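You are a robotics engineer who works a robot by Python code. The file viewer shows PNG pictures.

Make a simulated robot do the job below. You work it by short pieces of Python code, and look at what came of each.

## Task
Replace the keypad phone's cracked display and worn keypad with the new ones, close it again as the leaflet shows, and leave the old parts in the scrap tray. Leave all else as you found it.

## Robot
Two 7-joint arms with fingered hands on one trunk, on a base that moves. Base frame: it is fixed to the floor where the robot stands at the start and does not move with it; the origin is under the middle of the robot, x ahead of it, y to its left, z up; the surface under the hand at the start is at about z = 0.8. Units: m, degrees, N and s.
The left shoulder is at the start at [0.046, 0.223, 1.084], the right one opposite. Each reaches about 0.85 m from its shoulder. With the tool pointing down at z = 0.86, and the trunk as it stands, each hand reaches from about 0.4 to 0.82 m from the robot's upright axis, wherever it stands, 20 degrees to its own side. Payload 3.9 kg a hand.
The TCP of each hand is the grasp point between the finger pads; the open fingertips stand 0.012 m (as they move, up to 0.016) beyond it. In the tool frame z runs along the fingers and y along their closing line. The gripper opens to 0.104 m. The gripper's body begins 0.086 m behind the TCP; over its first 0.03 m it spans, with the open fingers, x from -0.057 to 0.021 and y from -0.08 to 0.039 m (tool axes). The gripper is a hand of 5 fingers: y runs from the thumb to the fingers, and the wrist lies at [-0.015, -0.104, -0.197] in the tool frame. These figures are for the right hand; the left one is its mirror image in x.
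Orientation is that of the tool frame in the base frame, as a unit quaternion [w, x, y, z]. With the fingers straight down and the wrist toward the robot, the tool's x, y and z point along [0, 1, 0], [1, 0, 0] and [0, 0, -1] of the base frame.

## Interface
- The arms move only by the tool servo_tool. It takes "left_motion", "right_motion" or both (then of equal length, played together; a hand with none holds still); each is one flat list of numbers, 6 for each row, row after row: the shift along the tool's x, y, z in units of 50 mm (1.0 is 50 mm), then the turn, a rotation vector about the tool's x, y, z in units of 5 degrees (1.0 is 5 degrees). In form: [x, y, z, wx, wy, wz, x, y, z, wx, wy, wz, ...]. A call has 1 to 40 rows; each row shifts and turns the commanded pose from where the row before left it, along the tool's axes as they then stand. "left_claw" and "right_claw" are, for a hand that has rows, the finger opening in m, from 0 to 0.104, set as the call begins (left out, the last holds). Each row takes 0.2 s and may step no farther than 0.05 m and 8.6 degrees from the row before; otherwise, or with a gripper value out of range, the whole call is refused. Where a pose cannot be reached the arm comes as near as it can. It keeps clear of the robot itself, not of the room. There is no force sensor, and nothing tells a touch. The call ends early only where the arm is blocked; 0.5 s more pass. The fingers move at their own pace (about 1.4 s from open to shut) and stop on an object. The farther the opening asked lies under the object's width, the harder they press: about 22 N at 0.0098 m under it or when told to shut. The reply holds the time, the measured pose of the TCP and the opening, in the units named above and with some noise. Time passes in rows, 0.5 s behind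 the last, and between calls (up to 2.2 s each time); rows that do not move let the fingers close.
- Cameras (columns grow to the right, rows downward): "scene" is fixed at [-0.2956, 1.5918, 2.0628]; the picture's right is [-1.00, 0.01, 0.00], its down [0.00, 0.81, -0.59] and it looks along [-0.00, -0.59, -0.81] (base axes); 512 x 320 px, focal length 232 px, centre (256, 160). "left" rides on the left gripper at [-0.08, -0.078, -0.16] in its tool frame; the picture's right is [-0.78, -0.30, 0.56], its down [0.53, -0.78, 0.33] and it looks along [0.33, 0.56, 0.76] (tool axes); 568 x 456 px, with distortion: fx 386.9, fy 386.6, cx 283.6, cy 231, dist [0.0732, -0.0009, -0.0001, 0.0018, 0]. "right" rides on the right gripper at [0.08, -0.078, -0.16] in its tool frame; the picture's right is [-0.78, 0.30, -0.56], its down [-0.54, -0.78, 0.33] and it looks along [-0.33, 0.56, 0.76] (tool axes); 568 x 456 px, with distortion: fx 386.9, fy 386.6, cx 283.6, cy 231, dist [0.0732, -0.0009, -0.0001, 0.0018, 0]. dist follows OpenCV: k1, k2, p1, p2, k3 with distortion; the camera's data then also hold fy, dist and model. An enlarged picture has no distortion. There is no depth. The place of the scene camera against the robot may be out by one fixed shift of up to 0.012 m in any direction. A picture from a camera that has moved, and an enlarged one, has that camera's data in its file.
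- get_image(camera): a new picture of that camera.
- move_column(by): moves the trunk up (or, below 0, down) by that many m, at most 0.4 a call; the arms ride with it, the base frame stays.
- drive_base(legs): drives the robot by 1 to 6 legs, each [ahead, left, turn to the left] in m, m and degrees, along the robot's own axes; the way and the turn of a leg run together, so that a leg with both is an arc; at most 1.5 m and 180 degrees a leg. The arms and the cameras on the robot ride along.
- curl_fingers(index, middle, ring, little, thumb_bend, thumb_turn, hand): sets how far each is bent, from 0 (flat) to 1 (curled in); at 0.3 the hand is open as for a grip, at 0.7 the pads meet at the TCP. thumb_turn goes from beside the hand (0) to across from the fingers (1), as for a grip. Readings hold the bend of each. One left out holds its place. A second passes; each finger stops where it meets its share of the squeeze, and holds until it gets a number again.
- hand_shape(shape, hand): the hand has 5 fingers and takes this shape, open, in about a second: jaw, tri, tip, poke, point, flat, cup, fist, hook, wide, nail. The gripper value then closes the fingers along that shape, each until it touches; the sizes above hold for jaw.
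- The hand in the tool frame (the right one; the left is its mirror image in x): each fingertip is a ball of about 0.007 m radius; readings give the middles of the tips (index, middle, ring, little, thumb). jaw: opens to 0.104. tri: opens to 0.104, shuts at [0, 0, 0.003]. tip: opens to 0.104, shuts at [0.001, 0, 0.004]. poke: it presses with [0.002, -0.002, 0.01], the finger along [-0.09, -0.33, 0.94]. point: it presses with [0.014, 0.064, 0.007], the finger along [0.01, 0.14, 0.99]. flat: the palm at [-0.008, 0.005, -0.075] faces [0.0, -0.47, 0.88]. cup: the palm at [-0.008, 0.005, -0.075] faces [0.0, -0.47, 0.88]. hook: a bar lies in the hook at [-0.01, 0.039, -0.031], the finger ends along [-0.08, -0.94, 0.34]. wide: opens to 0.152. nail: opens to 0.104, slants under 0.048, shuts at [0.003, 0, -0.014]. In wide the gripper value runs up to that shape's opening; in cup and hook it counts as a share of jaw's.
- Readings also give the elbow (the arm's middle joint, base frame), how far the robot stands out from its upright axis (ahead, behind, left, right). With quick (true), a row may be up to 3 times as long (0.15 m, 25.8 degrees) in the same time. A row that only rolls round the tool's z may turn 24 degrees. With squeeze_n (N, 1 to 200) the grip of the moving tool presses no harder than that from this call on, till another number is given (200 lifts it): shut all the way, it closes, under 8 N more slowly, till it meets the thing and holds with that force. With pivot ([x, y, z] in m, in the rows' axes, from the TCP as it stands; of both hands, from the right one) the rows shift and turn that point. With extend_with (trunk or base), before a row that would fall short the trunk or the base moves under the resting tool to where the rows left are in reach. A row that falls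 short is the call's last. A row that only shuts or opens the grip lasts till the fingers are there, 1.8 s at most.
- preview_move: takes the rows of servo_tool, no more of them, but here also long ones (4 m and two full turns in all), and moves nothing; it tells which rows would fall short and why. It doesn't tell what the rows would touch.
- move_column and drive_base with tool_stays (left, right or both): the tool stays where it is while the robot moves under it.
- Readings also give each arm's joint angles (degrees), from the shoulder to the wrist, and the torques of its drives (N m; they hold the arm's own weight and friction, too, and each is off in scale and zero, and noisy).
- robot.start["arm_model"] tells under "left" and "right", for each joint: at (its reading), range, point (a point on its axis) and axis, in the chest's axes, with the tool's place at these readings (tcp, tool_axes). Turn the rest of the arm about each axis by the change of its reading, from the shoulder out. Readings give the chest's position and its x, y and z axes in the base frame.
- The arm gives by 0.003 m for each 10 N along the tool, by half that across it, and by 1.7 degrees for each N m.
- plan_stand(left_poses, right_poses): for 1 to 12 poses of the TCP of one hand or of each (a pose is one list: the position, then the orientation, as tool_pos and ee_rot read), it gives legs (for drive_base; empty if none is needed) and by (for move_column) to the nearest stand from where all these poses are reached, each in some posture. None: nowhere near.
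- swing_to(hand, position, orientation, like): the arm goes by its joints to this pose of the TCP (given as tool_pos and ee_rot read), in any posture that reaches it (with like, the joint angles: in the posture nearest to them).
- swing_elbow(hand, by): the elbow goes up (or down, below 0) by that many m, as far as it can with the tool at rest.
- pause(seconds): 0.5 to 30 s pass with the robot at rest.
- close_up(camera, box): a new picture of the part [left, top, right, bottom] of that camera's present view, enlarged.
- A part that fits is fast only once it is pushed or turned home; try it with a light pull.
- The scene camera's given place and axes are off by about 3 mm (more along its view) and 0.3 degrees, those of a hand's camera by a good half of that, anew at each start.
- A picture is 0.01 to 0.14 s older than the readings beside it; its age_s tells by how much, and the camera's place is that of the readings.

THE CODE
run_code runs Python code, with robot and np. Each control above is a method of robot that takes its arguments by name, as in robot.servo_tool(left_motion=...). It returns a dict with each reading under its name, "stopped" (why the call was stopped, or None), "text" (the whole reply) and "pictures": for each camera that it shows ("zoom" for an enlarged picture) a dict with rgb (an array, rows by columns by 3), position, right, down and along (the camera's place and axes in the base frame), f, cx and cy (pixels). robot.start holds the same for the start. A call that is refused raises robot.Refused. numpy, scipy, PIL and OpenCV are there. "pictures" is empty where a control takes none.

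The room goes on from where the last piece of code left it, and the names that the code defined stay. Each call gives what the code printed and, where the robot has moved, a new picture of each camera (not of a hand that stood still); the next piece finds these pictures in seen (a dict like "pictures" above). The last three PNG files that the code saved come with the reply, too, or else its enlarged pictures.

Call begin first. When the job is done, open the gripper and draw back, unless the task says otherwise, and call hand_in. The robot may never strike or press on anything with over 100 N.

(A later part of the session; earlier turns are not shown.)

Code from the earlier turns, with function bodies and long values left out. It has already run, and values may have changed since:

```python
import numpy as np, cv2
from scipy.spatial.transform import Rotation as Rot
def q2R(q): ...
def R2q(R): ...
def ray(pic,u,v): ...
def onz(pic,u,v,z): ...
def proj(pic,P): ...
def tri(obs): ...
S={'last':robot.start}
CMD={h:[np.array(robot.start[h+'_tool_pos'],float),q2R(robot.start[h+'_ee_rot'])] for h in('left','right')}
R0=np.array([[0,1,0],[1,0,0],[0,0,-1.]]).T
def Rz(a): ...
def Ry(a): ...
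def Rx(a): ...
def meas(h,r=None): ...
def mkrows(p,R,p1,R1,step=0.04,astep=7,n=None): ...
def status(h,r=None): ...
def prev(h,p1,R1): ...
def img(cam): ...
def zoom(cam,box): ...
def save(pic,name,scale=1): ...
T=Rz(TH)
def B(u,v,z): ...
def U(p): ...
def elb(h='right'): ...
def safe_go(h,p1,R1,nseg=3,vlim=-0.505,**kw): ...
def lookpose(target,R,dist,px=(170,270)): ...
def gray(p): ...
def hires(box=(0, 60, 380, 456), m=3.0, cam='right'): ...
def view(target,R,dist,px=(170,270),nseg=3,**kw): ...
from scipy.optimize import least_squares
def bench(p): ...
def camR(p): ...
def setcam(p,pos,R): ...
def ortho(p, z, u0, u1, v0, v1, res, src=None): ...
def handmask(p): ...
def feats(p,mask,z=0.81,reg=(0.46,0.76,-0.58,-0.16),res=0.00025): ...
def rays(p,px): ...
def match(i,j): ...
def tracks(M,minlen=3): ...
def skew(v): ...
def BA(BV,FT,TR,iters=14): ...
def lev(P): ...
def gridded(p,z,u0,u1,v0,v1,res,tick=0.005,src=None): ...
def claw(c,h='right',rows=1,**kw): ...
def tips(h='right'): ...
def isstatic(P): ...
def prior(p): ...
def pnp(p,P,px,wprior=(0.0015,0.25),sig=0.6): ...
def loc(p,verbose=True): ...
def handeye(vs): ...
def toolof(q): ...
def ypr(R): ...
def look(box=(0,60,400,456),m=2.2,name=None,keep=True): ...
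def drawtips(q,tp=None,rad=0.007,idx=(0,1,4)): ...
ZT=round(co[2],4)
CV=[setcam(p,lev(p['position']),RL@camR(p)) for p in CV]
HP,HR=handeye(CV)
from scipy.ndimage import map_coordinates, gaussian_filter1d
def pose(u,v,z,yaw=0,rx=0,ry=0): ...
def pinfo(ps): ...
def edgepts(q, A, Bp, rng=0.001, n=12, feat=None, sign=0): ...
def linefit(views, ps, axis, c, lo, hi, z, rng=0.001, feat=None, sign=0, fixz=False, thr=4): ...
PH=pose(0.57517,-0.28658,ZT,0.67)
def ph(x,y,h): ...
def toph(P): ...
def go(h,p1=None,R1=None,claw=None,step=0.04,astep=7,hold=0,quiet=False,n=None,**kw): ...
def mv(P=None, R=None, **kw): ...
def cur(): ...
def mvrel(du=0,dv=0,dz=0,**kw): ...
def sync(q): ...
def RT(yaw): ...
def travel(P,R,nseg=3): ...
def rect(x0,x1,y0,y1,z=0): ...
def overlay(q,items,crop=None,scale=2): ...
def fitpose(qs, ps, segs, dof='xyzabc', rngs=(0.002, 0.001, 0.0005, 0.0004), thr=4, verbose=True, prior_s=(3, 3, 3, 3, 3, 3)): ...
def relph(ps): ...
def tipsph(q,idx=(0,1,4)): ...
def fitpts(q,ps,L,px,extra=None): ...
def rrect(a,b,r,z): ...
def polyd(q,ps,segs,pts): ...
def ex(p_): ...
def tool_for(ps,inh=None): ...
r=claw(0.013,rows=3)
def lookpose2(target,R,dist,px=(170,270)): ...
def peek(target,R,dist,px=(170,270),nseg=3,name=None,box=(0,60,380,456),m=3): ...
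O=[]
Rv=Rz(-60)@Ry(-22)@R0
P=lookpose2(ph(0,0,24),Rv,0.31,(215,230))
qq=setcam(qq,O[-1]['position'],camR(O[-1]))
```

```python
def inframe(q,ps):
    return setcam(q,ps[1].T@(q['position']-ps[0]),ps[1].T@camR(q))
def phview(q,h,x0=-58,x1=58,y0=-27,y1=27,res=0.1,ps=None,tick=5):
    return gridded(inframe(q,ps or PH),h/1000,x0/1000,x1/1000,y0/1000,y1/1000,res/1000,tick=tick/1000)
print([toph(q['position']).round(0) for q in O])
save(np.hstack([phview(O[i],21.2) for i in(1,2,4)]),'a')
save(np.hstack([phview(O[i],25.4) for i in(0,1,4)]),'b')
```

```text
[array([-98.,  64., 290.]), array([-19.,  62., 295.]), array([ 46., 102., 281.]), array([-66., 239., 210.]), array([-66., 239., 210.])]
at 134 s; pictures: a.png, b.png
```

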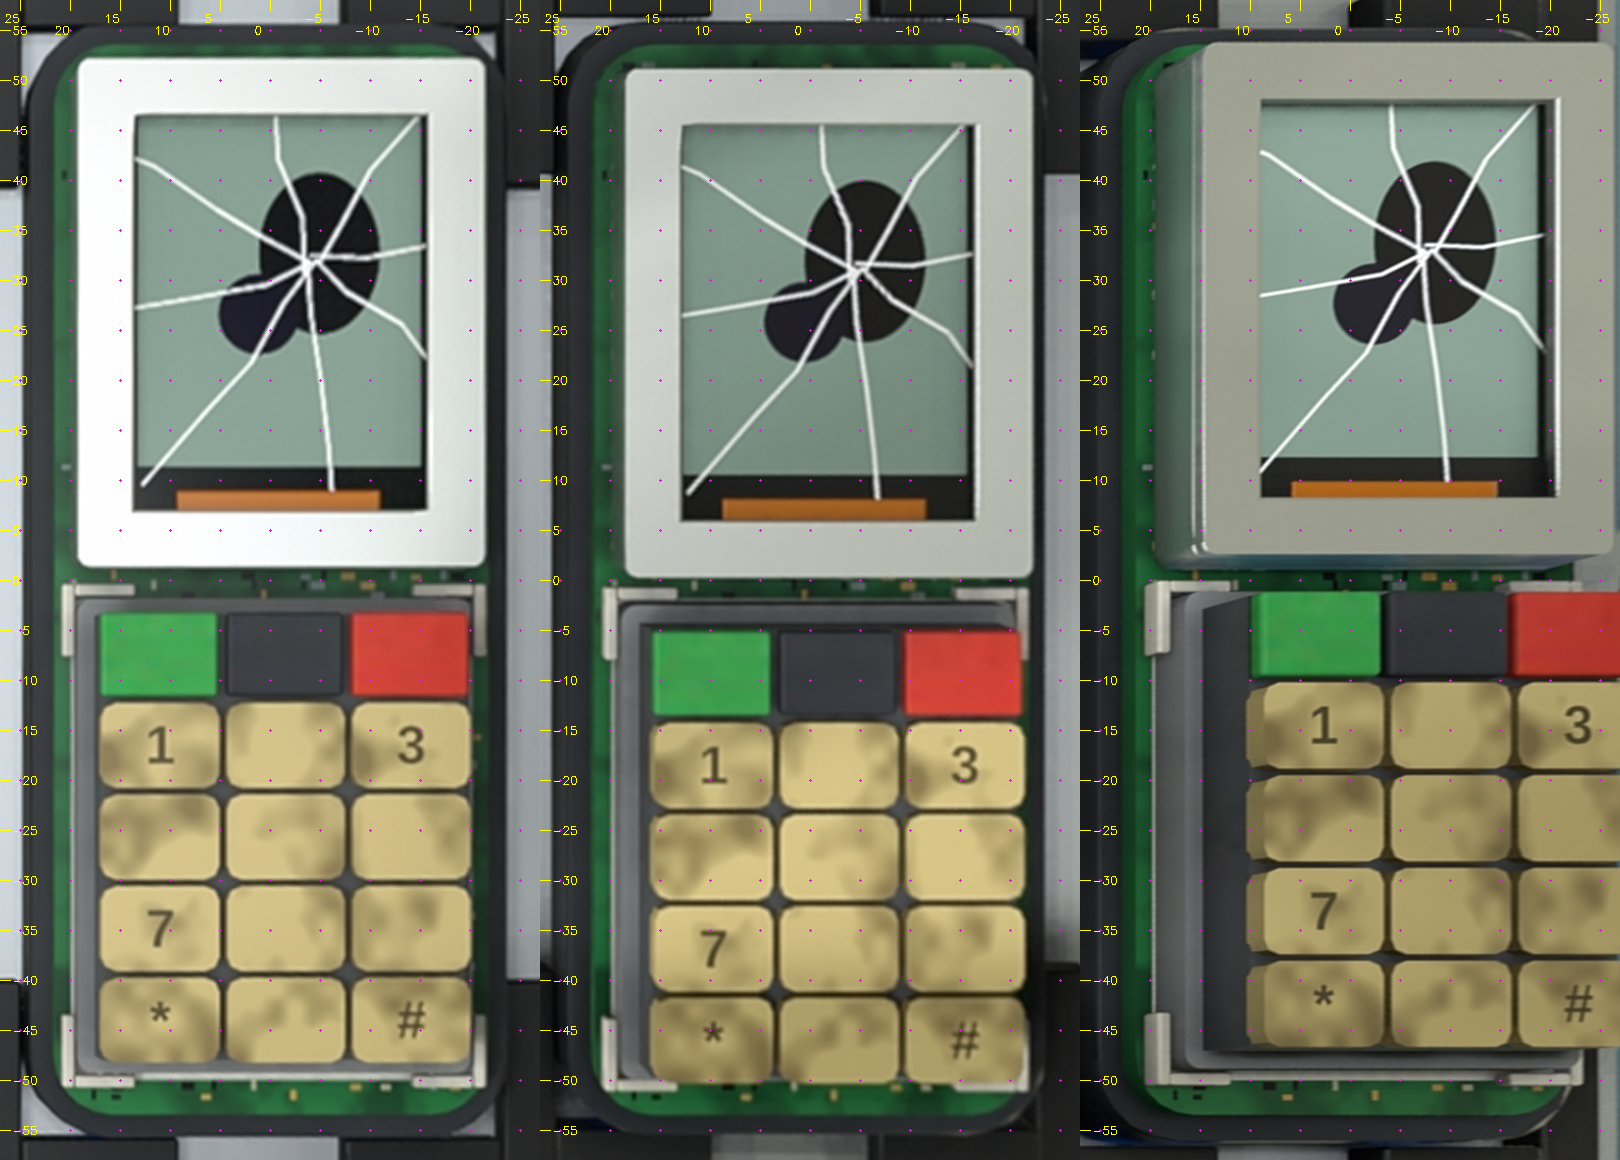

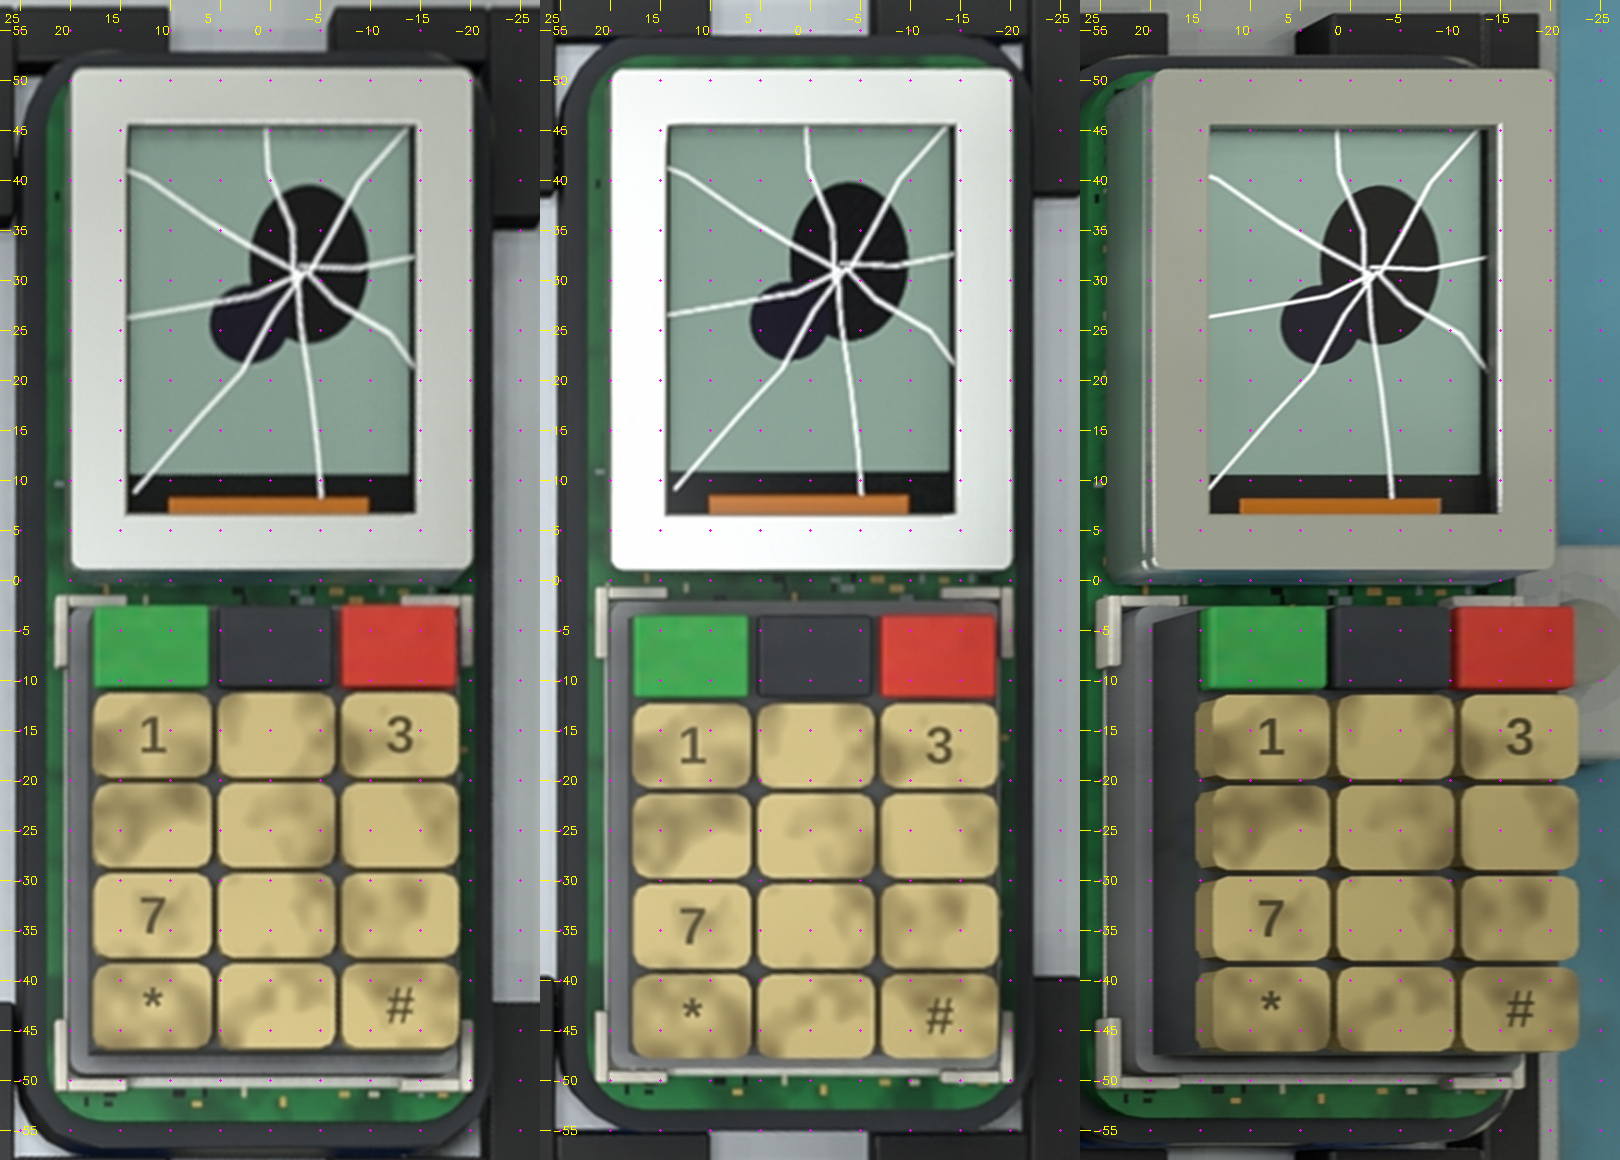

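```python
G=[.58,.58,.58]
vs=[O[i] for i in(0,1,2,4)]
def lf(*a,**k): return tuple(float(x) for x in linefit(*a,**k))
for n,a in dict(fr_right=(0,-20.2,6,46,25.7),fr_top=(1,51,-15,15,25.7),frin_left=(0,14.3,12,44,25.7),frin_bot=(1,6.5,-9,9,25.7)).items(): print(n,lf(vs,PH,*a,feat=G))
print('fr left',lf([O[0],O[1]],PH,0,20,6,46,25.7,fixz=True,feat=G),'fr bot',lf([O[1],O[2]],PH,1,1,-15,15,25.7,fixz=True,feat=G))
print('frin right',lf([O[0],O[1]],PH,0,-14.5,12,44,25.7,fixz=True,feat=G,rng=0.0006),'frin top',lf([O[0],O[1],O[2]],PH,1,45.5,-10,10,25.7,fixz=True,feat=G,rng=0.0006))
print('fr skirt left',lf([O[0],O[2],O[4]],PH,0,20,14,46,21.6,feat=[-0.7,0.7,0]))
print('board left',lf(vs,PH,0,21.8,-35,40,21.2,feat=[-.4,.8,-.4]),'board bot',lf(vs,PH,1,-53.4,-12,12,21.2,feat=[-.4,.8,-.4]))
print('keys left',lf([O[0],O[1]],PH,0,18,-46,-13,28.8,fixz=True,feat=[.7,0,-.7]),'keys right',lf(vs,PH,0,-17.7,-46,-13,28.8,feat=[.7,0,-.7]))
print('keys top',lf(vs,PH,1,-3.7,7,16,28.8,feat=[-.4,.8,-.4]),lf(vs,PH,1,-3.7,-16,-7,28.8,feat=[.8,-.4,-.4]),'keys bot',lf([O[1],O[2]],PH,1,-47.7,-16,16,28.8,fixz=True,feat=[.7,0,-.7]))
print('flange left',lf([O[0],O[1],O[2],O[4]],PH,0,19.4,-42,-10,21.5,feat=G,rng=0.0006))
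print('guide outer left',lf(vs,PH,0,21,-49,-44.5,22.5,feat=G,rng=0.0006),'guide end',lf(vs,PH,1,-1.1,15,19,22.5,feat=G,rng=0.0006))
print('lcd bottom',lf(vs,PH,1,10.8,-4,9,24.4,feat=G),'orange',lf(vs,PH,1,8.5,-3,9,24.4,feat=[.8,0,-.6]),'lcd right',lf(vs,PH,0,-14,11,20,24.4,feat=G,rng=0.0005))
save(np.hstack([phview(O[i],22.6,-56,-36,8,26,0.04,tick=2) for i in(0,1,4)]),'a')
save(np.hstack([phview(O[i],22.6,-12,8,8,26,0.04,tick=2) for i in(1,2,4)]),'b')
```

```text
fr_right (-20.16, 25.6, 0.03, 0.04)
fr_top (51.11, 25.49, -0.0, 0.09)
frin_left (14.53, 25.48, -0.06, 0.06)
frin_bot (6.49, 25.63, 0.02, 0.37)
fr left (19.96, 25.7, -0.01, 0.03) fr bot (1.04, 25.7, 0.01, 0.08)
frin right (-14.44, 25.7, -0.04, 0.03) frin top (45.63, 25.7, -0.04, 0.42)
fr skirt left (19.96, 21.45, -0.06, 0.11)
board left (21.59, 20.11, -0.01, 0.07) board bot (-53.46, 21.1, -0.02, 0.08)
keys left (18.36, 28.8, 0.16, 0.19) keys right (-17.68, 29.01, -0.01, 0.31)
keys top (-3.63, 28.42, -0.03, 0.05) (-3.63, 28.35, 0.03, 0.1) keys bot (-47.41, 28.8, 0.07, 0.2)
flange left (20.06, 21.34, 0.02, 0.02)
guide outer left (21.14, 22.77, 0.33, 0.07) guide end (-1.6, 22.84, 1.28, 0.11)
lcd bottom (10.98, 24.42, -0.01, 0.03) orange (8.65, 24.36, 0.01, 0.17) lcd right (-14.08, 24.58, -0.07, 0.05)
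at 134 s; pictures: a.png, b.png
```

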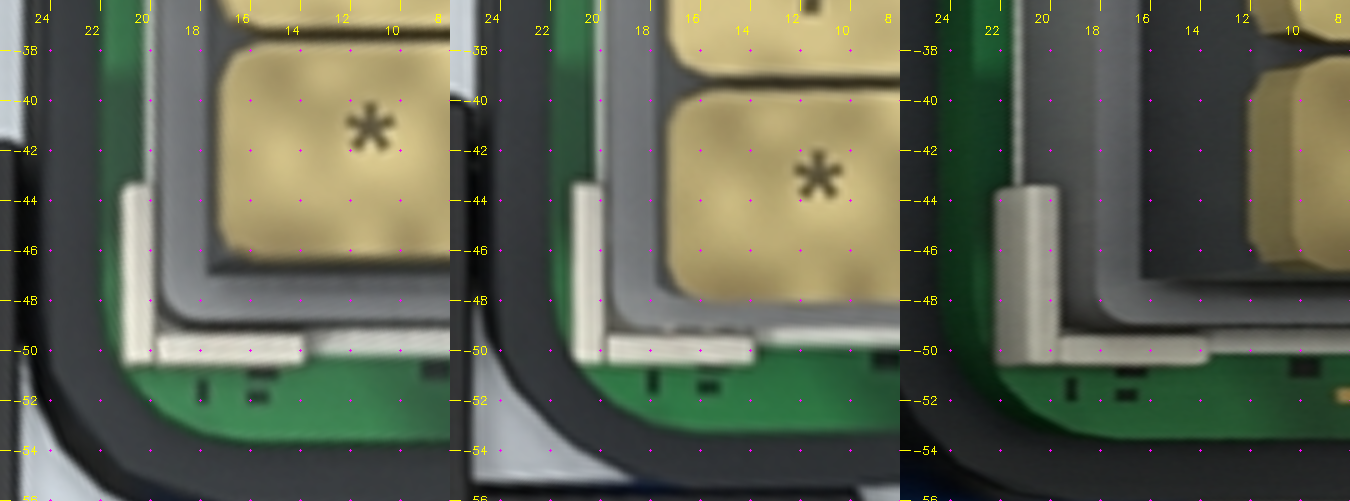

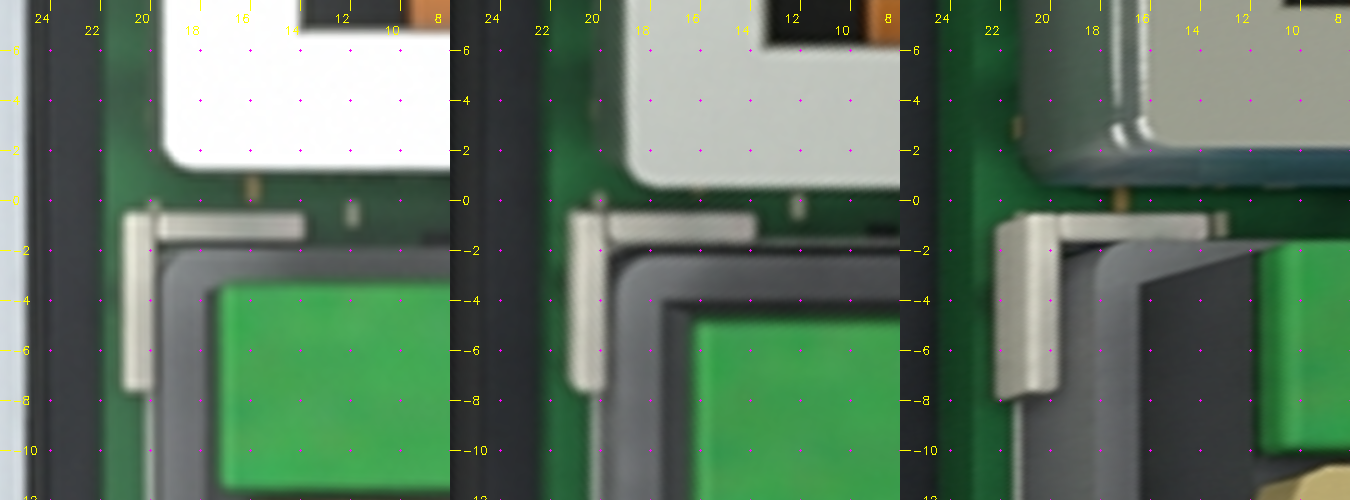

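```python
travel(np.array([0.56,-0.27,0.93]),RT(-80),3)
S['last']=robot.hand_shape(shape='nail',hand='right'); claw(0.044,rows=3)
CMD['left']=list(meas('left'))
print(U(CMD['left'][0]))
for yaw in(-50,-70,-90):
    prev('left',B(0.55,0.12,1.0),T@RT(yaw))
```

```text
elbow [ 0.342 -0.39   1.221] joints [-37.0, 126.2, 36.2, 105.4, 86.1, -97.9, 136.9]
[0.55389134 0.18102397 0.9752    ]
every row is in reach
left fingertips at the last pose, as now bent (base frame): [[0.574, -0.118, 0.998], [0.59, -0.112, 0.997], [0.607, -0.107, 1.001], [0.619, -0.099, 1.02], [0.537, -0.006, 0.999]]
every row is in reach
left fingertips at the last pose, as now bent (base frame): [[0.554, -0.119, 0.998], [0.571, -0.12, 0.997], [0.588, -0.121, 1.001], [0.603, -0.117, 1.02], [0.557, -0.002, 0.999]]
every row is in reach
left fingertips at the last pose, as now bent (base frame): [[0.534, -0.114, 0.999], [0.55, -0.121, 0.998], [0.566, -0.127, 1.002], [0.581, -0.129, 1.021], [0.577, -0.005, 1.0]]
at 139 s; pictures: scene, right
```

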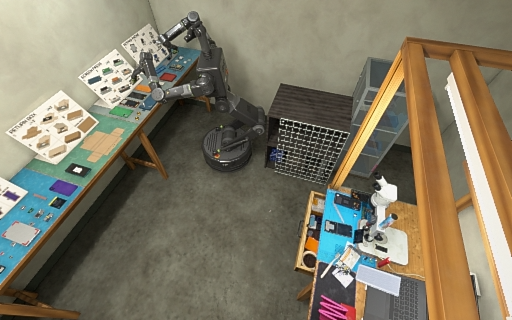

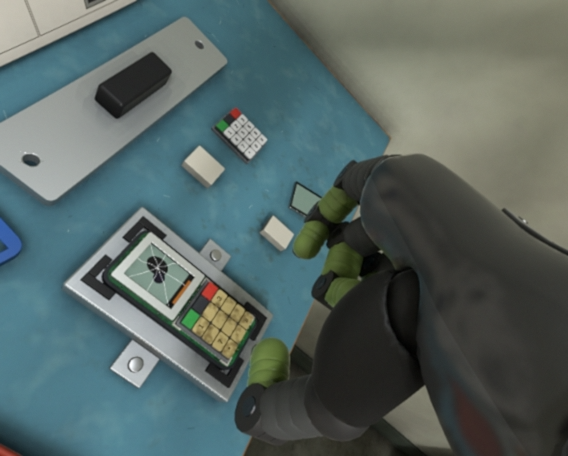

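```python
lp=img('left'); p,R=meas('left'); LR=R.T@camR(lp); LP=R.T@(lp['position']-p)
def lookposeL(target,R,dist,px):
    d=LR@np.array([(px[0]-283.6)/386.9,(px[1]-231)/386.6,1]); d/=np.linalg.norm(d)
    return np.array(target)-R@d*dist-R@LP
for yaw,tilt,px,dist in((-75,10,(400,130),0.5),(-60,10,(420,130),0.48),(-45,10,(450,130),0.45),(-60,0,(420,100),0.48)):
    Rv=Rz(yaw)@Ry(-tilt)@R0; P=lookposeL(ph(0,0,24),Rv,dist,px)
    print(yaw,tilt,'tcp',P.round(3),'cam',(P+Rv@LP).round(3),'wrist',(P+Rv@[0.015,-0.104,-0.197]).round(3)); prev('left',T@P,T@Rv)
```

```text
-75 10 tcp [ 6.010e-01 -1.000e-03  1.013e+00] cam [0.495 0.079 1.156] wrist [0.58  0.135 1.189]
every row is in reach
left fingertips at the last pose, as now bent (base frame): [[0.558, -0.249, 1.021], [0.575, -0.252, 1.02], [0.592, -0.253, 1.024], [0.607, -0.248, 1.042], [0.571, -0.135, 1.001]]
-60 10 tcp [ 0.553 -0.017  1.008] cam [0.43  0.033 1.152] wrist [0.497 0.109 1.184]
every row is in reach
left fingertips at the last pose, as now bent (base frame): [[0.523, -0.25, 1.017], [0.54, -0.247, 1.016], [0.557, -0.244, 1.02], [0.57, -0.235, 1.038], [0.506, -0.135, 0.997]]
-45 10 tcp [ 0.524 -0.042  0.999] cam [ 0.393 -0.026  1.143] wrist [0.438 0.065 1.175]
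every row is in reach
left fingertips at the last pose, as now bent (base frame): [[0.503, -0.261, 1.008], [0.518, -0.255, 1.007], [0.534, -0.247, 1.011], [0.544, -0.235, 1.029], [0.457, -0.155, 0.988]]
-60 0 tcp [ 0.575 -0.021  1.03 ] cam [0.466 0.006 1.19 ] wrist [0.536 0.076 1.227]
every row is in reach
left fingertips at the last pose, as now bent (base frame): [[0.543, -0.261, 1.028], [0.56, -0.259, 1.027], [0.577, -0.257, 1.031], [0.591, -0.251, 1.05], [0.526, -0.145, 1.029]]
at 139 s; pictures: scene
```

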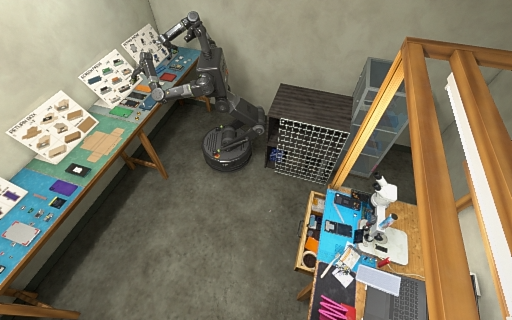

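```python
for yaw,tilt,px,dist in((-60,28,(420,130),0.52),(-45,28,(450,130),0.50),(-35,30,(450,130),0.48)):
    Rv=Rz(yaw)@Ry(-tilt)@R0; P=lookposeL(ph(0,0,24),Rv,dist,px)
    print(yaw,tilt,'tcp',P.round(3),'cam',(P+Rv@LP).round(3),'wrist',(P+Rv@[0.015,-0.104,-0.197]).round(3)); prev('left',T@P,T@Rv)
print(U(S['last']['chest position']),U(S['last']['left_elbow']))
```

```text
-60 28 tcp [0.515 0.054 0.941] cam [0.372 0.139 1.045] wrist [0.436 0.222 1.066]
every row is in reach
left fingertips at the last pose, as now bent (base frame): [[0.509, -0.165, 0.966], [0.526, -0.163, 0.966], [0.542, -0.158, 0.97], [0.555, -0.144, 0.985], [0.494, -0.062, 0.912]]
-45 28 tcp [0.466 0.024 0.949] cam [0.307 0.068 1.053] wrist [0.347 0.165 1.074]
every row is in reach
left fingertips at the last pose, as now bent (base frame): [[0.467, -0.175, 0.975], [0.482, -0.169, 0.974], [0.497, -0.161, 0.978], [0.506, -0.144, 0.994], [0.426, -0.08, 0.92]]
-35 30 tcp [ 0.424 -0.01   0.93 ] cam [0.257 0.009 1.029] wrist [0.278 0.111 1.049]
every row is in reach
left fingertips at the last pose, as now bent (base frame): [[0.424, -0.189, 0.957], [0.438, -0.18, 0.957], [0.451, -0.169, 0.961], [0.456, -0.15, 0.976], [0.368, -0.104, 0.899]]
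[ 8.75956387e-03 -6.38928085e-06  1.08910000e+00] [0.26967687 0.35242359 1.0222    ]
at 139 s; pictures: scene
```

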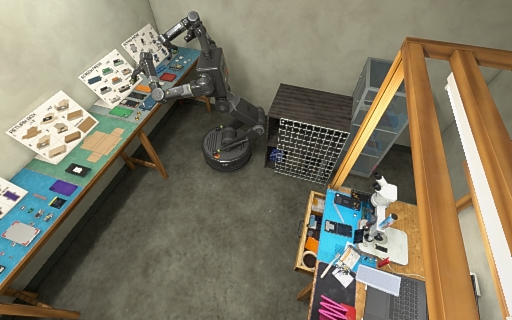

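```python
Rv=Rz(-45)@Ry(-28)@R0; P=lookposeL(ph(0,0,24),Rv,0.50,(450,130)); LWATCH=(T@P,T@Rv)
LHOME=(np.array(robot.start['left_tool_pos']),q2R(robot.start['left_ee_rot']))
r=safe_go('left',*LWATCH,nseg=4); print(r['left_joint angles'])
```

```text
elbow [0.249 0.385 1.019]
  elbow [0.237 0.397 0.989]
  elbow [0.224 0.408 0.972]
left pos [ 0.4473 -0.1244  0.9508] err mm [-2.5  1.6  1.8] rot err [ 0.08 -0.03 -0.29] gap 0.1035 stopped None
  elbow [0.211 0.41  0.954]
[71.4, 20.7, -63.0, 114.4, 50.2, -53.4, 23.3]
at 144 s; pictures: scene, left
```

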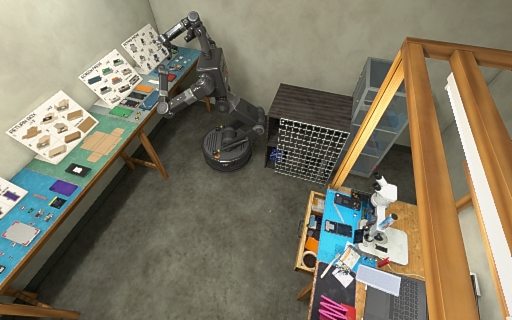

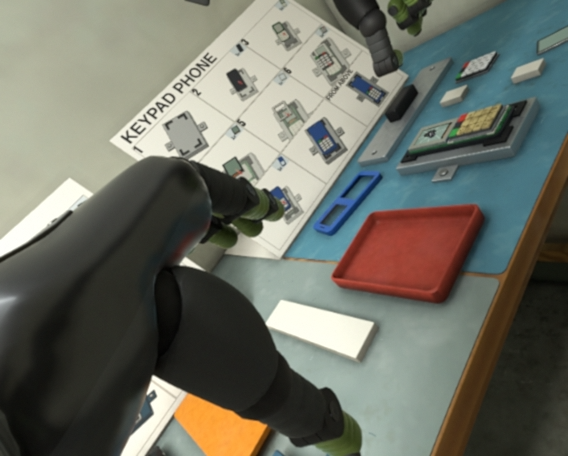

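```python
travel(np.array([0.55,-0.23,0.90]),RT(10),5)
S['last']=robot.pause(seconds=0.5)
lq=prior_=bench(img('left')); P,R=cur(); c=proj(lq,P+R@[0,0,-0.02])[0]; print(c)
z=zoom('left',[c[0]-60,c[1]-48,c[0]+60,c[1]+48]); save(z,'a',2); print(tips()*1000)
```

```text
elbow near wall [ 0.25503106 -0.49131778  1.1198    ]
elbow [ 0.255 -0.491  1.12 ] joints [-19.7, 97.1, 26.1, 122.0, 66.4, -60.7, 52.0]
[407.41520195  84.39128275]
[[  0.8  28.4 -14.3]
 [ -9.3  -3.4 -47. ]
 [-25.   -7.5 -55.5]
 [-36.1  -8.2 -61.7]
 [  1.4 -29.9 -14.9]]
at 149 s; pictures: scene, right, a.png
```

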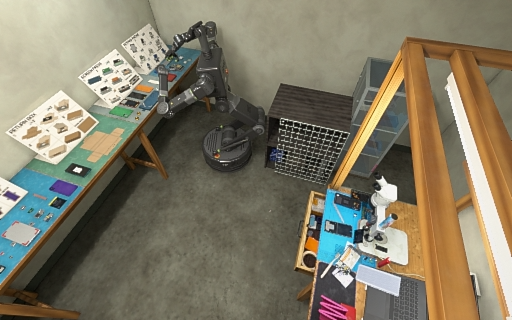

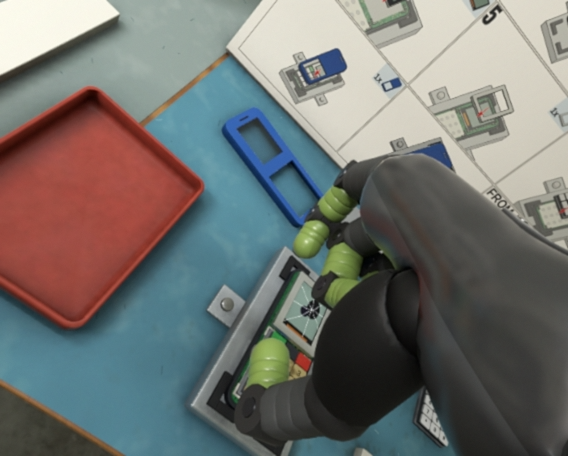

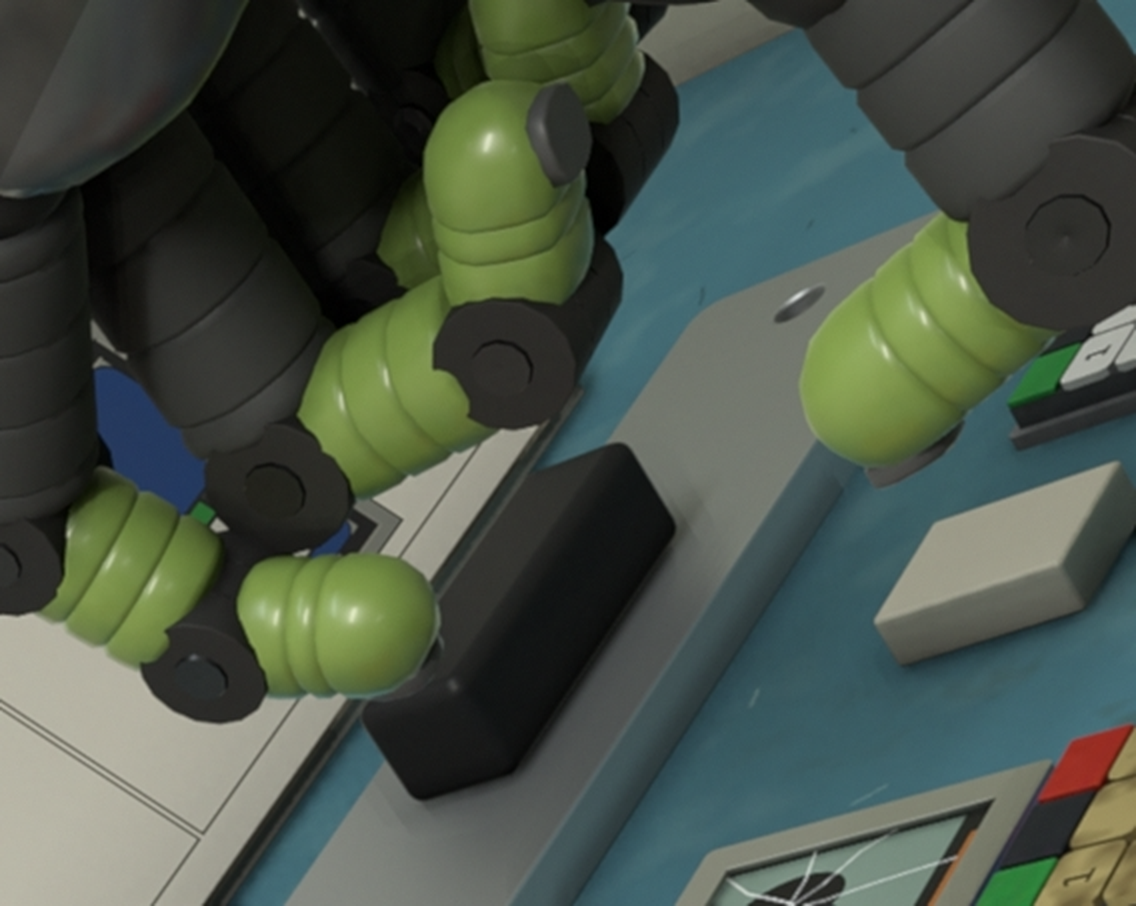

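```python
zb=bench(z); tp,tR=meas('right'); tp=U(tp); tR=T.T@tR
# frame: x(up)= -tool z, y(left)= tool y, z = x cross y
Fx=-tR[:,2]; Fy=tR[:,1]; Fz=np.cross(Fx,Fy)
o=phview(zb,0,-2,45,-55,55,0.08,ps=(tp+tR[:,0]*0.001,np.stack([Fx,Fy,Fz],1)))
for t in tips()[[0,4]]: cv2.circle(o,(int((55-t[1]*1000)/0.08),int((45+t[2]*1000)/0.08)),int(7/0.08),(255,0,0),1)
save(o,'a')
```

```text
at 149 s; pictures: a.png
```

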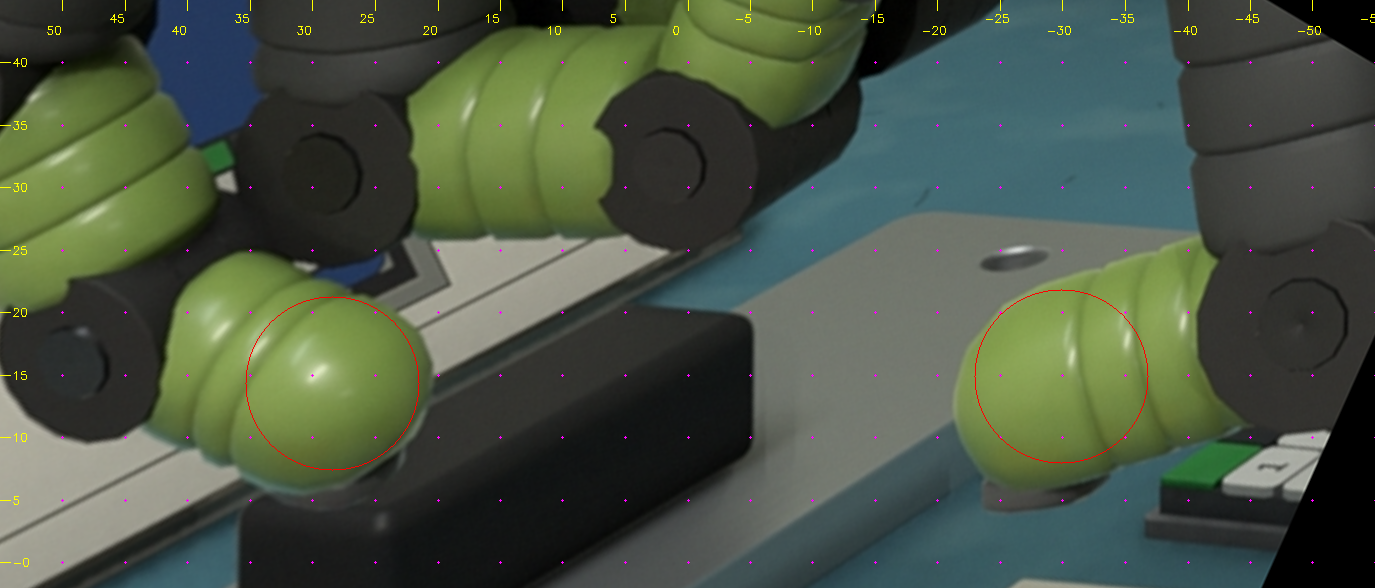

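```python
q1=O[1]
o,_=ortho(inframe(q1,PH),0.0288,-0.052,0.0,-0.022,0.022,0.00002)
gg=o.astype(np.float32).mean(2)
ys=22-np.arange(o.shape[1])*0.02; xs=0-np.arange(o.shape[0])*0.02
from scipy.signal import find_peaks
def edges1d(p,ax,h=0.3):
    d=gaussian_filter1d(p,4,order=1); return [(round(float(ax[k]),2),round(float(d[k]),1)) for k in find_peaks(np.abs(d),height=h,distance=10)[0]]
print('cols',edges1d(gg[(xs<-14)&(xs>-46)].mean(0),ys,1))
print('rows',edges1d(gg[:,(np.abs(ys)<16)].mean(1),xs,1))
o2,_=ortho(inframe(q1,PH),0.0284,-0.052,0.0,-0.022,0.022,0.00002); o2=o2.astype(np.float32)
print('green cols',edges1d((o2[...,1]-o2[...,2])[(xs<-5)&(xs>-10)].mean(0),ys,1),'red',edges1d((o2[...,0]-o2[...,2])[(xs<-5)&(xs>-10)].mean(0),ys,1))
print('green rows',edges1d((o2[...,1]-o2[...,0])[:,(ys>8)&(ys<16)].mean(1),xs,1),'red',edges1d((o2[...,0]-o2[...,1])[:,(ys<-8)&(ys>-16)].mean(1),xs,1))
save(np.hstack([gridded(CV[i],ZT+0.0075,0.595,0.66,-0.488,-0.43,0.0001) for i in(0,3)]),'a')
save(np.hstack([gridded(CV[i],ZT+0.0031,0.495,0.56,-0.488,-0.43,0.0001) for i in(0,4)]),'b')
```

```text
cols [(21.16, 4.5), (20.78, -3.5), (20.42, 1.0), (18.82, -2.1), (18.3, 3.0), (6.66, -5.1), (5.98, 4.6), (-5.52, -4.1), (-6.24, 3.5), (-17.8, -3.8), (-21.24, 3.4)]
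rows [(-2.3, 1.4), (-11.6, -1.3), (-12.42, 4.6), (-20.72, -5.1), (-21.3, 4.9), (-29.64, -5.5), (-30.22, 5.4), (-38.54, -5.0), (-39.12, 4.6), (-47.4, -2.1), (-48.42, 3.0), (-49.12, -4.6)]
green cols [(18.22, 2.6), (6.8, -2.3)] red [(-6.22, 3.9), (-17.62, -4.0)]
green rows [(-3.64, 2.7), (-11.78, -2.9), (-49.16, 1.1)] red [(-3.62, 3.5), (-11.76, -3.7), (-50.06, -1.0)]
at 149 s; pictures: a.png, b.png
```

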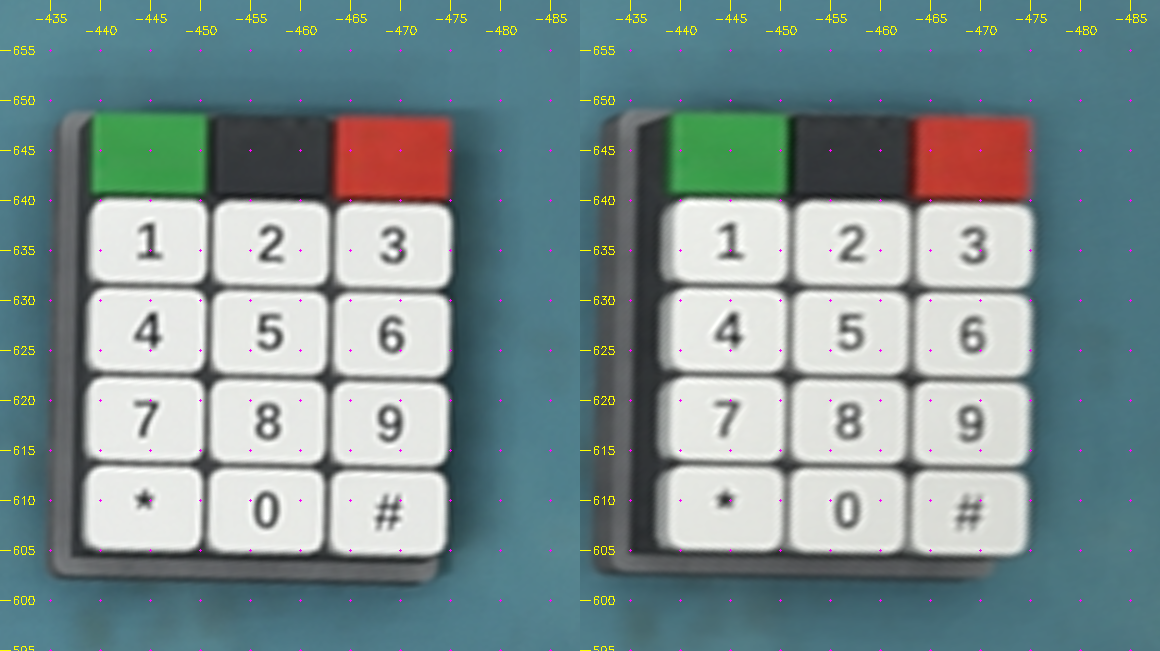

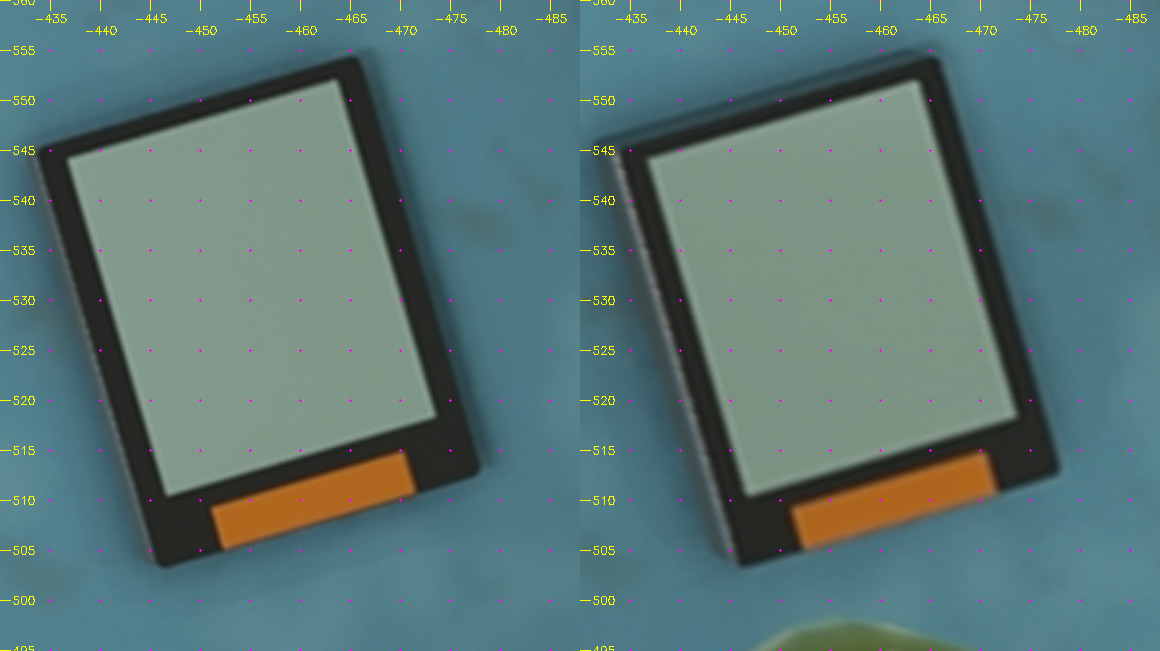

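```python
YB=[.7,0,-.7]; GR=[-.4,.8,-.4]; RD=[.8,-.4,-.4]
def keymodel():
    s=[]
    for r in range(4):
        xc=8.9-8.9*r
        for yc in(12.2,0,-12.2):
            s.append(((xc-4.16,yc-3.8,7.6),(xc-4.16,yc+3.8,7.6),G,1))
            s.append(((xc+2.4,yc-5.8,7.6),(xc-2.4,yc-5.8,7.6),G,1))
    s+=[((13.73,7.5,7.15),(13.73,17,7.15),GR,1),((21,6.5,7.15),(14.5,6.5,7.15),GR,1),((13.73,-17,7.15),(13.73,-7.5,7.15),RD,1),((21,-17.9,7.15),(14.5,-17.9,7.15),RD,1)]
    return s
KEYM=keymodel()
KEYD=rrect(23.5,19.5,1.5,0)+rrect(23.5,19.5,1.5,2.5)+[s[:2] for s in KEYM]
def patch(q,ps,c,hx,hy,res=0.05):
    c=np.array(c,float); o,_=ortho(inframe(q,ps),c[2]/1000,(c[0]-hx)/1000+1e-9,(c[0]+hx)/1000,(c[1]-hy)/1000+1e-9,(c[1]+hy)/1000,res/1000)
    return cv2.GaussianBlur(cv2.cvtColor(o,cv2.COLOR_RGB2GRAY).astype(np.float32),(0,0),2)
def mkpatches(q,ps,lst): return [(np.array(c,float),hx,hy,patch(q,ps,c,hx,hy)) for c,hx,hy in lst]
def track(qs,ps,pats,dof='xyzabc',rngs=(2.5,1,0.5,0.5),thr=0.85,verbose=True,prior_s=(3,3,3,3,3,3)):
    if isinstance(qs,dict): qs=[qs]
    idx=['xyzabc'.index(c) for c in dof]; x=np.zeros(len(idx))
    def mk(x):
        d=np.zeros(6); d[idx]=x; return ps[0]+d[:3]/1000,Rot.from_rotvec(np.radians(d[3:])).as_matrix()@ps[1]
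    for it,rng in enumerate(rngs):
        p_=mk(x); obs=[]
        for q in qs:
            for c,hx,hy,t in pats:
                im=patch(q,p_,c,hx+rng,hy+rng); sc=cv2.matchTemplate(im,t,cv2.TM_CCOEFF_NORMED)
                i,j=np.unravel_index(sc.argmax(),sc.shape)
                if sc[i,j]<(thr if it>1 else thr-0.1) or i in(0,sc.shape[0]-1) or j in(0,sc.shape[1]-1): continue
                di=0.5*(sc[i-1,j]-sc[i+1,j])/(sc[i-1,j]-2*sc[i,j]+sc[i+1,j]); dj=0.5*(sc[i,j-1]-sc[i,j+1])/(sc[i,j-1]-2*sc[i,j]+sc[i,j+1])
                m=c+[rng-(i+di)*0.05,rng-(j+dj)*0.05,0]
                obs.append((q,c/1000,proj(q,p_[1]@m/1000+p_[0])[0]))
        def f(x):
            p_=mk(x); return np.concatenate([(proj(q,p_[1]@c+p_[0])[0]-e)*(1160/q['f']) for q,c,e in obs]+[0.15*x/np.array(prior_s)[idx]])
        r=least_squares(f,x,loss='cauchy',f_scale=max(0.4,rng)); x=r.x
    out=mk(x); res=r.fun[:-len(idx)]; S['ntrack']=len(obs)
    if verbose:
        sd=np.sqrt(np.diag(np.linalg.inv(r.jac.T@r.jac)))*0.15
        print('track',pinfo(out),'| n',len(obs),'rms %.2f'%np.sqrt((res**2).mean()),'sd',sd.round(2))
    return out
OK0=fitpose([O[0],O[1],O[2]],(ph(-25.5,0.2,21.25),PH[1]),KEYM,rngs=(0.0005,0.0004)); relph(OK0)
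NK0=fitpose([CV[0],CV[3],CV[4]],pose(0.6265,-0.4568,ZT,-0.9),KEYM,rngs=(0.0005,0.0004))
KL=[((8.9-8.9*r,yc,7.6),2.8,3.0) for r in range(4) for yc in(12.2,0,-12.2)]
OKP=mkpatches(O[1],OK0,[(c,3.2,4.2) for c,_,_ in KL]); NKP=mkpatches(CV[0],NK0,KL)
for i in(0,2,4): relph(track(O[i],OK0,OKP))
for q_ in(CV[3],CV[4],O[2]): track(q_,NK0,NKP)
travel(ph(-25.5,0,90),RT(-89.33),4)
S['last']=robot.hand_shape(shape='tri',hand='right'); claw(0.05,rows=3)
mv(ph(-25.5,0,48),step=0.012,hold=1); q=look(name='a'); sync(q); print(tipsph(q))
```

```text
fit u 549.75 v -286.58 h 21.40 yaw 0.75 ry -0.25 rx -0.11 | n 422 in 422 med 0.07 sd [0.02 0.02 0.03 0.12 0.13 0.04]
   in phone frame: x -25.42 y 0.29 h 21.40 yaw 0.08 ry -0.25 rx -0.11
fit u 626.84 v -456.81 h 0.05 yaw -1.14 ry -0.11 rx -0.39 | n 432 in 432 med 0.14 sd [0.02 0.05 0.06 0.13 0.15 0.07]
track u 549.79 v -286.68 h 21.15 yaw 0.69 ry -0.08 rx -0.46 | n 12 rms 0.14 sd [0.09 0.08 0.25 0.23 0.23 0.06]
   in phone frame: x -25.38 y 0.19 h 21.15 yaw 0.02 ry -0.08 rx -0.46
track u 549.85 v -286.48 h 21.69 yaw 0.74 ry -0.37 rx 0.05 | n 11 rms 0.48 sd [0.1  0.13 0.29 0.19 0.19 0.06]
   in phone frame: x -25.32 y 0.40 h 21.69 yaw 0.07 ry -0.37 rx 0.05
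track u 549.62 v -286.41 h 21.54 yaw 0.78 ry -0.05 rx -0.04 | n 12 rms 0.11 sd [0.05 0.29 0.22 0.1  0.1  0.07]
   in phone frame: x -25.55 y 0.47 h 21.54 yaw 0.11 ry -0.05 rx -0.04
track u 626.82 v -456.70 h 0.16 yaw -1.07 ry -0.13 rx -0.18 | n 12 rms 0.02 sd [0.1  0.42 0.47 0.17 0.17 0.09]
track u 626.84 v -456.59 h 0.28 yaw -1.05 ry -0.16 rx -0.15 | n 12 rms 0.02 sd [0.03 0.37 0.42 0.16 0.16 0.08]
track u 626.81 v -456.64 h 0.20 yaw -1.04 ry -0.15 rx -0.13 | n 12 rms 0.02 sd [0.02 0.35 0.34 0.13 0.13 0.07]
elbow [ 0.348 -0.397  1.2  ] joints [-41.3, 124.5, 35.0, 104.8, 86.6, -97.6, 145.6]
loc: 101/126 inliers, med 0.45 px, corr [ 0.32 -1.08  0.35 -0.11 -0.01 -0.11]
tool by vision [ 549.46 -287.65  847.25] [-89.17  -0.36   0.09] | read [ 549.  -287.4  847.2] [-89.23  -0.38   0.17] | cmd [ 549.8 -287.1  846.9] [-8.911e+01 -3.500e-01 -8.000e-02]
[[-17.7, -33.0, 42.4], [-34.4, -32.7, 42.4], [-26.1, 31.4, 43.7]]
at 158 s; pictures: scene, right, a.png
```

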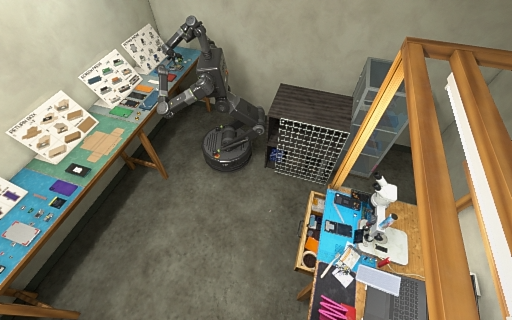

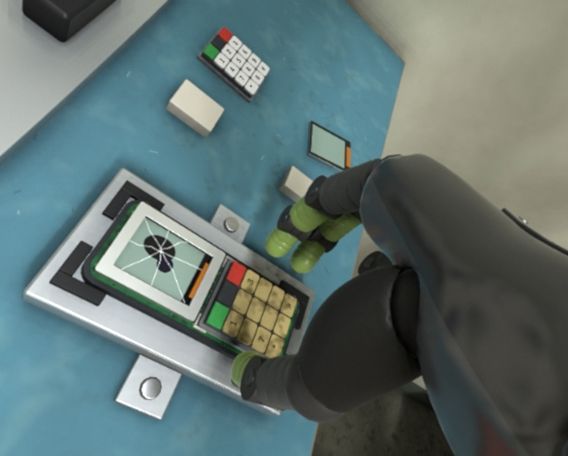

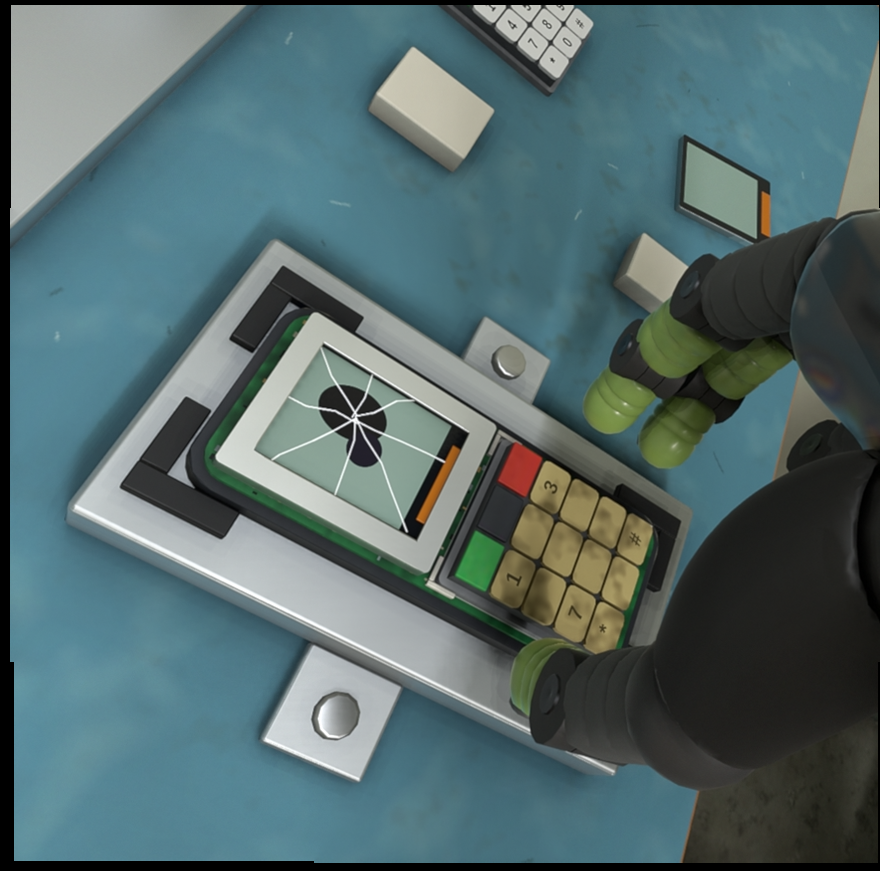

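```python
def settle(P,R,tol=0.4,n=3,**kw):
    for i in range(n):
        mv(P,R,hold=2,**kw); q=look(); sync(q); tp,tR=toolof(q)
        if np.linalg.norm(tp-P)*1000<tol: break
    return q
def side(P,half=45,name='b',scale=2):
    lq=bench(img('left')); c=proj(lq,P)[0]; h=half*456/568
    c=[np.clip(c[0],half,568-half),np.clip(c[1],h,456-h)]
    z=bench(zoom('left',[c[0]-half,c[1]-h,c[0]+half,c[1]+h]))
    if name: save(z,name,scale)
    return z
q=settle(ph(-25.5,0.3,32.0),RT(-89.33),step=0.005,tol=0.6); print(tipsph(q))
r=claw(0.0,rows=1,squeeze_n=4); S['last']=robot.pause(seconds=1.0); print(r['right_finger_gap'],S['last']['right_finger_gap'])
q=look(); print(tipsph(q)); kp=track(q,OK0,OKP); relph(kp)
save(overlay(q,[(kp,KEYD,(255,0,0))],(380,380,800,780),2.5),'a'); side(ph(-25,0,26))
```

```text
loc: 91/110 inliers, med 0.52 px, corr [-0.    0.11  0.79 -0.07 -0.13 -0.04]
tool by vision [ 549.77 -286.08  832.85] [-89.67   0.19  -0.14] | read [ 548.8 -286.2  833. ] [-8.97e+01  2.40e-01 -8.00e-02] | cmd [ 550.  -286.1  832.6] [-8.927e+01  1.000e-02 -1.700e-01]
[[-17.6, -31.6, 28.3], [-34.3, -31.1, 28.1], [-25.5, 33.0, 29.2]]
0.0331 0.033
loc: 94/109 inliers, med 0.61 px, corr [ 0.02  0.38  0.21 -0.07  0.07  0.09]
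tool by vision [ 550.04 -287.13  832.29] [-89.69   0.14  -0.19] | read [ 550.2 -286.2  832.3] [-8.97e+01  2.40e-01 -8.00e-02] | cmd [ 550.  -286.1  832.6] [-8.927e+01  1.000e-02 -1.700e-01]
[[-16.0, -23.3, 27.6], [-33.2, -23.5, 27.1], [-25.5, 23.9, 28.0]]
track u 549.98 v -286.70 h 21.81 yaw 1.22 ry -0.35 rx 1.02 | n 7 rms 0.19 sd [0.1  0.11 0.2  0.17 0.14 0.07]
   in phone frame: x -25.19 y 0.17 h 21.81 yaw 0.55 ry -0.35 rx 1.02
at 162 s; pictures: scene, right, a.png, b.png
```

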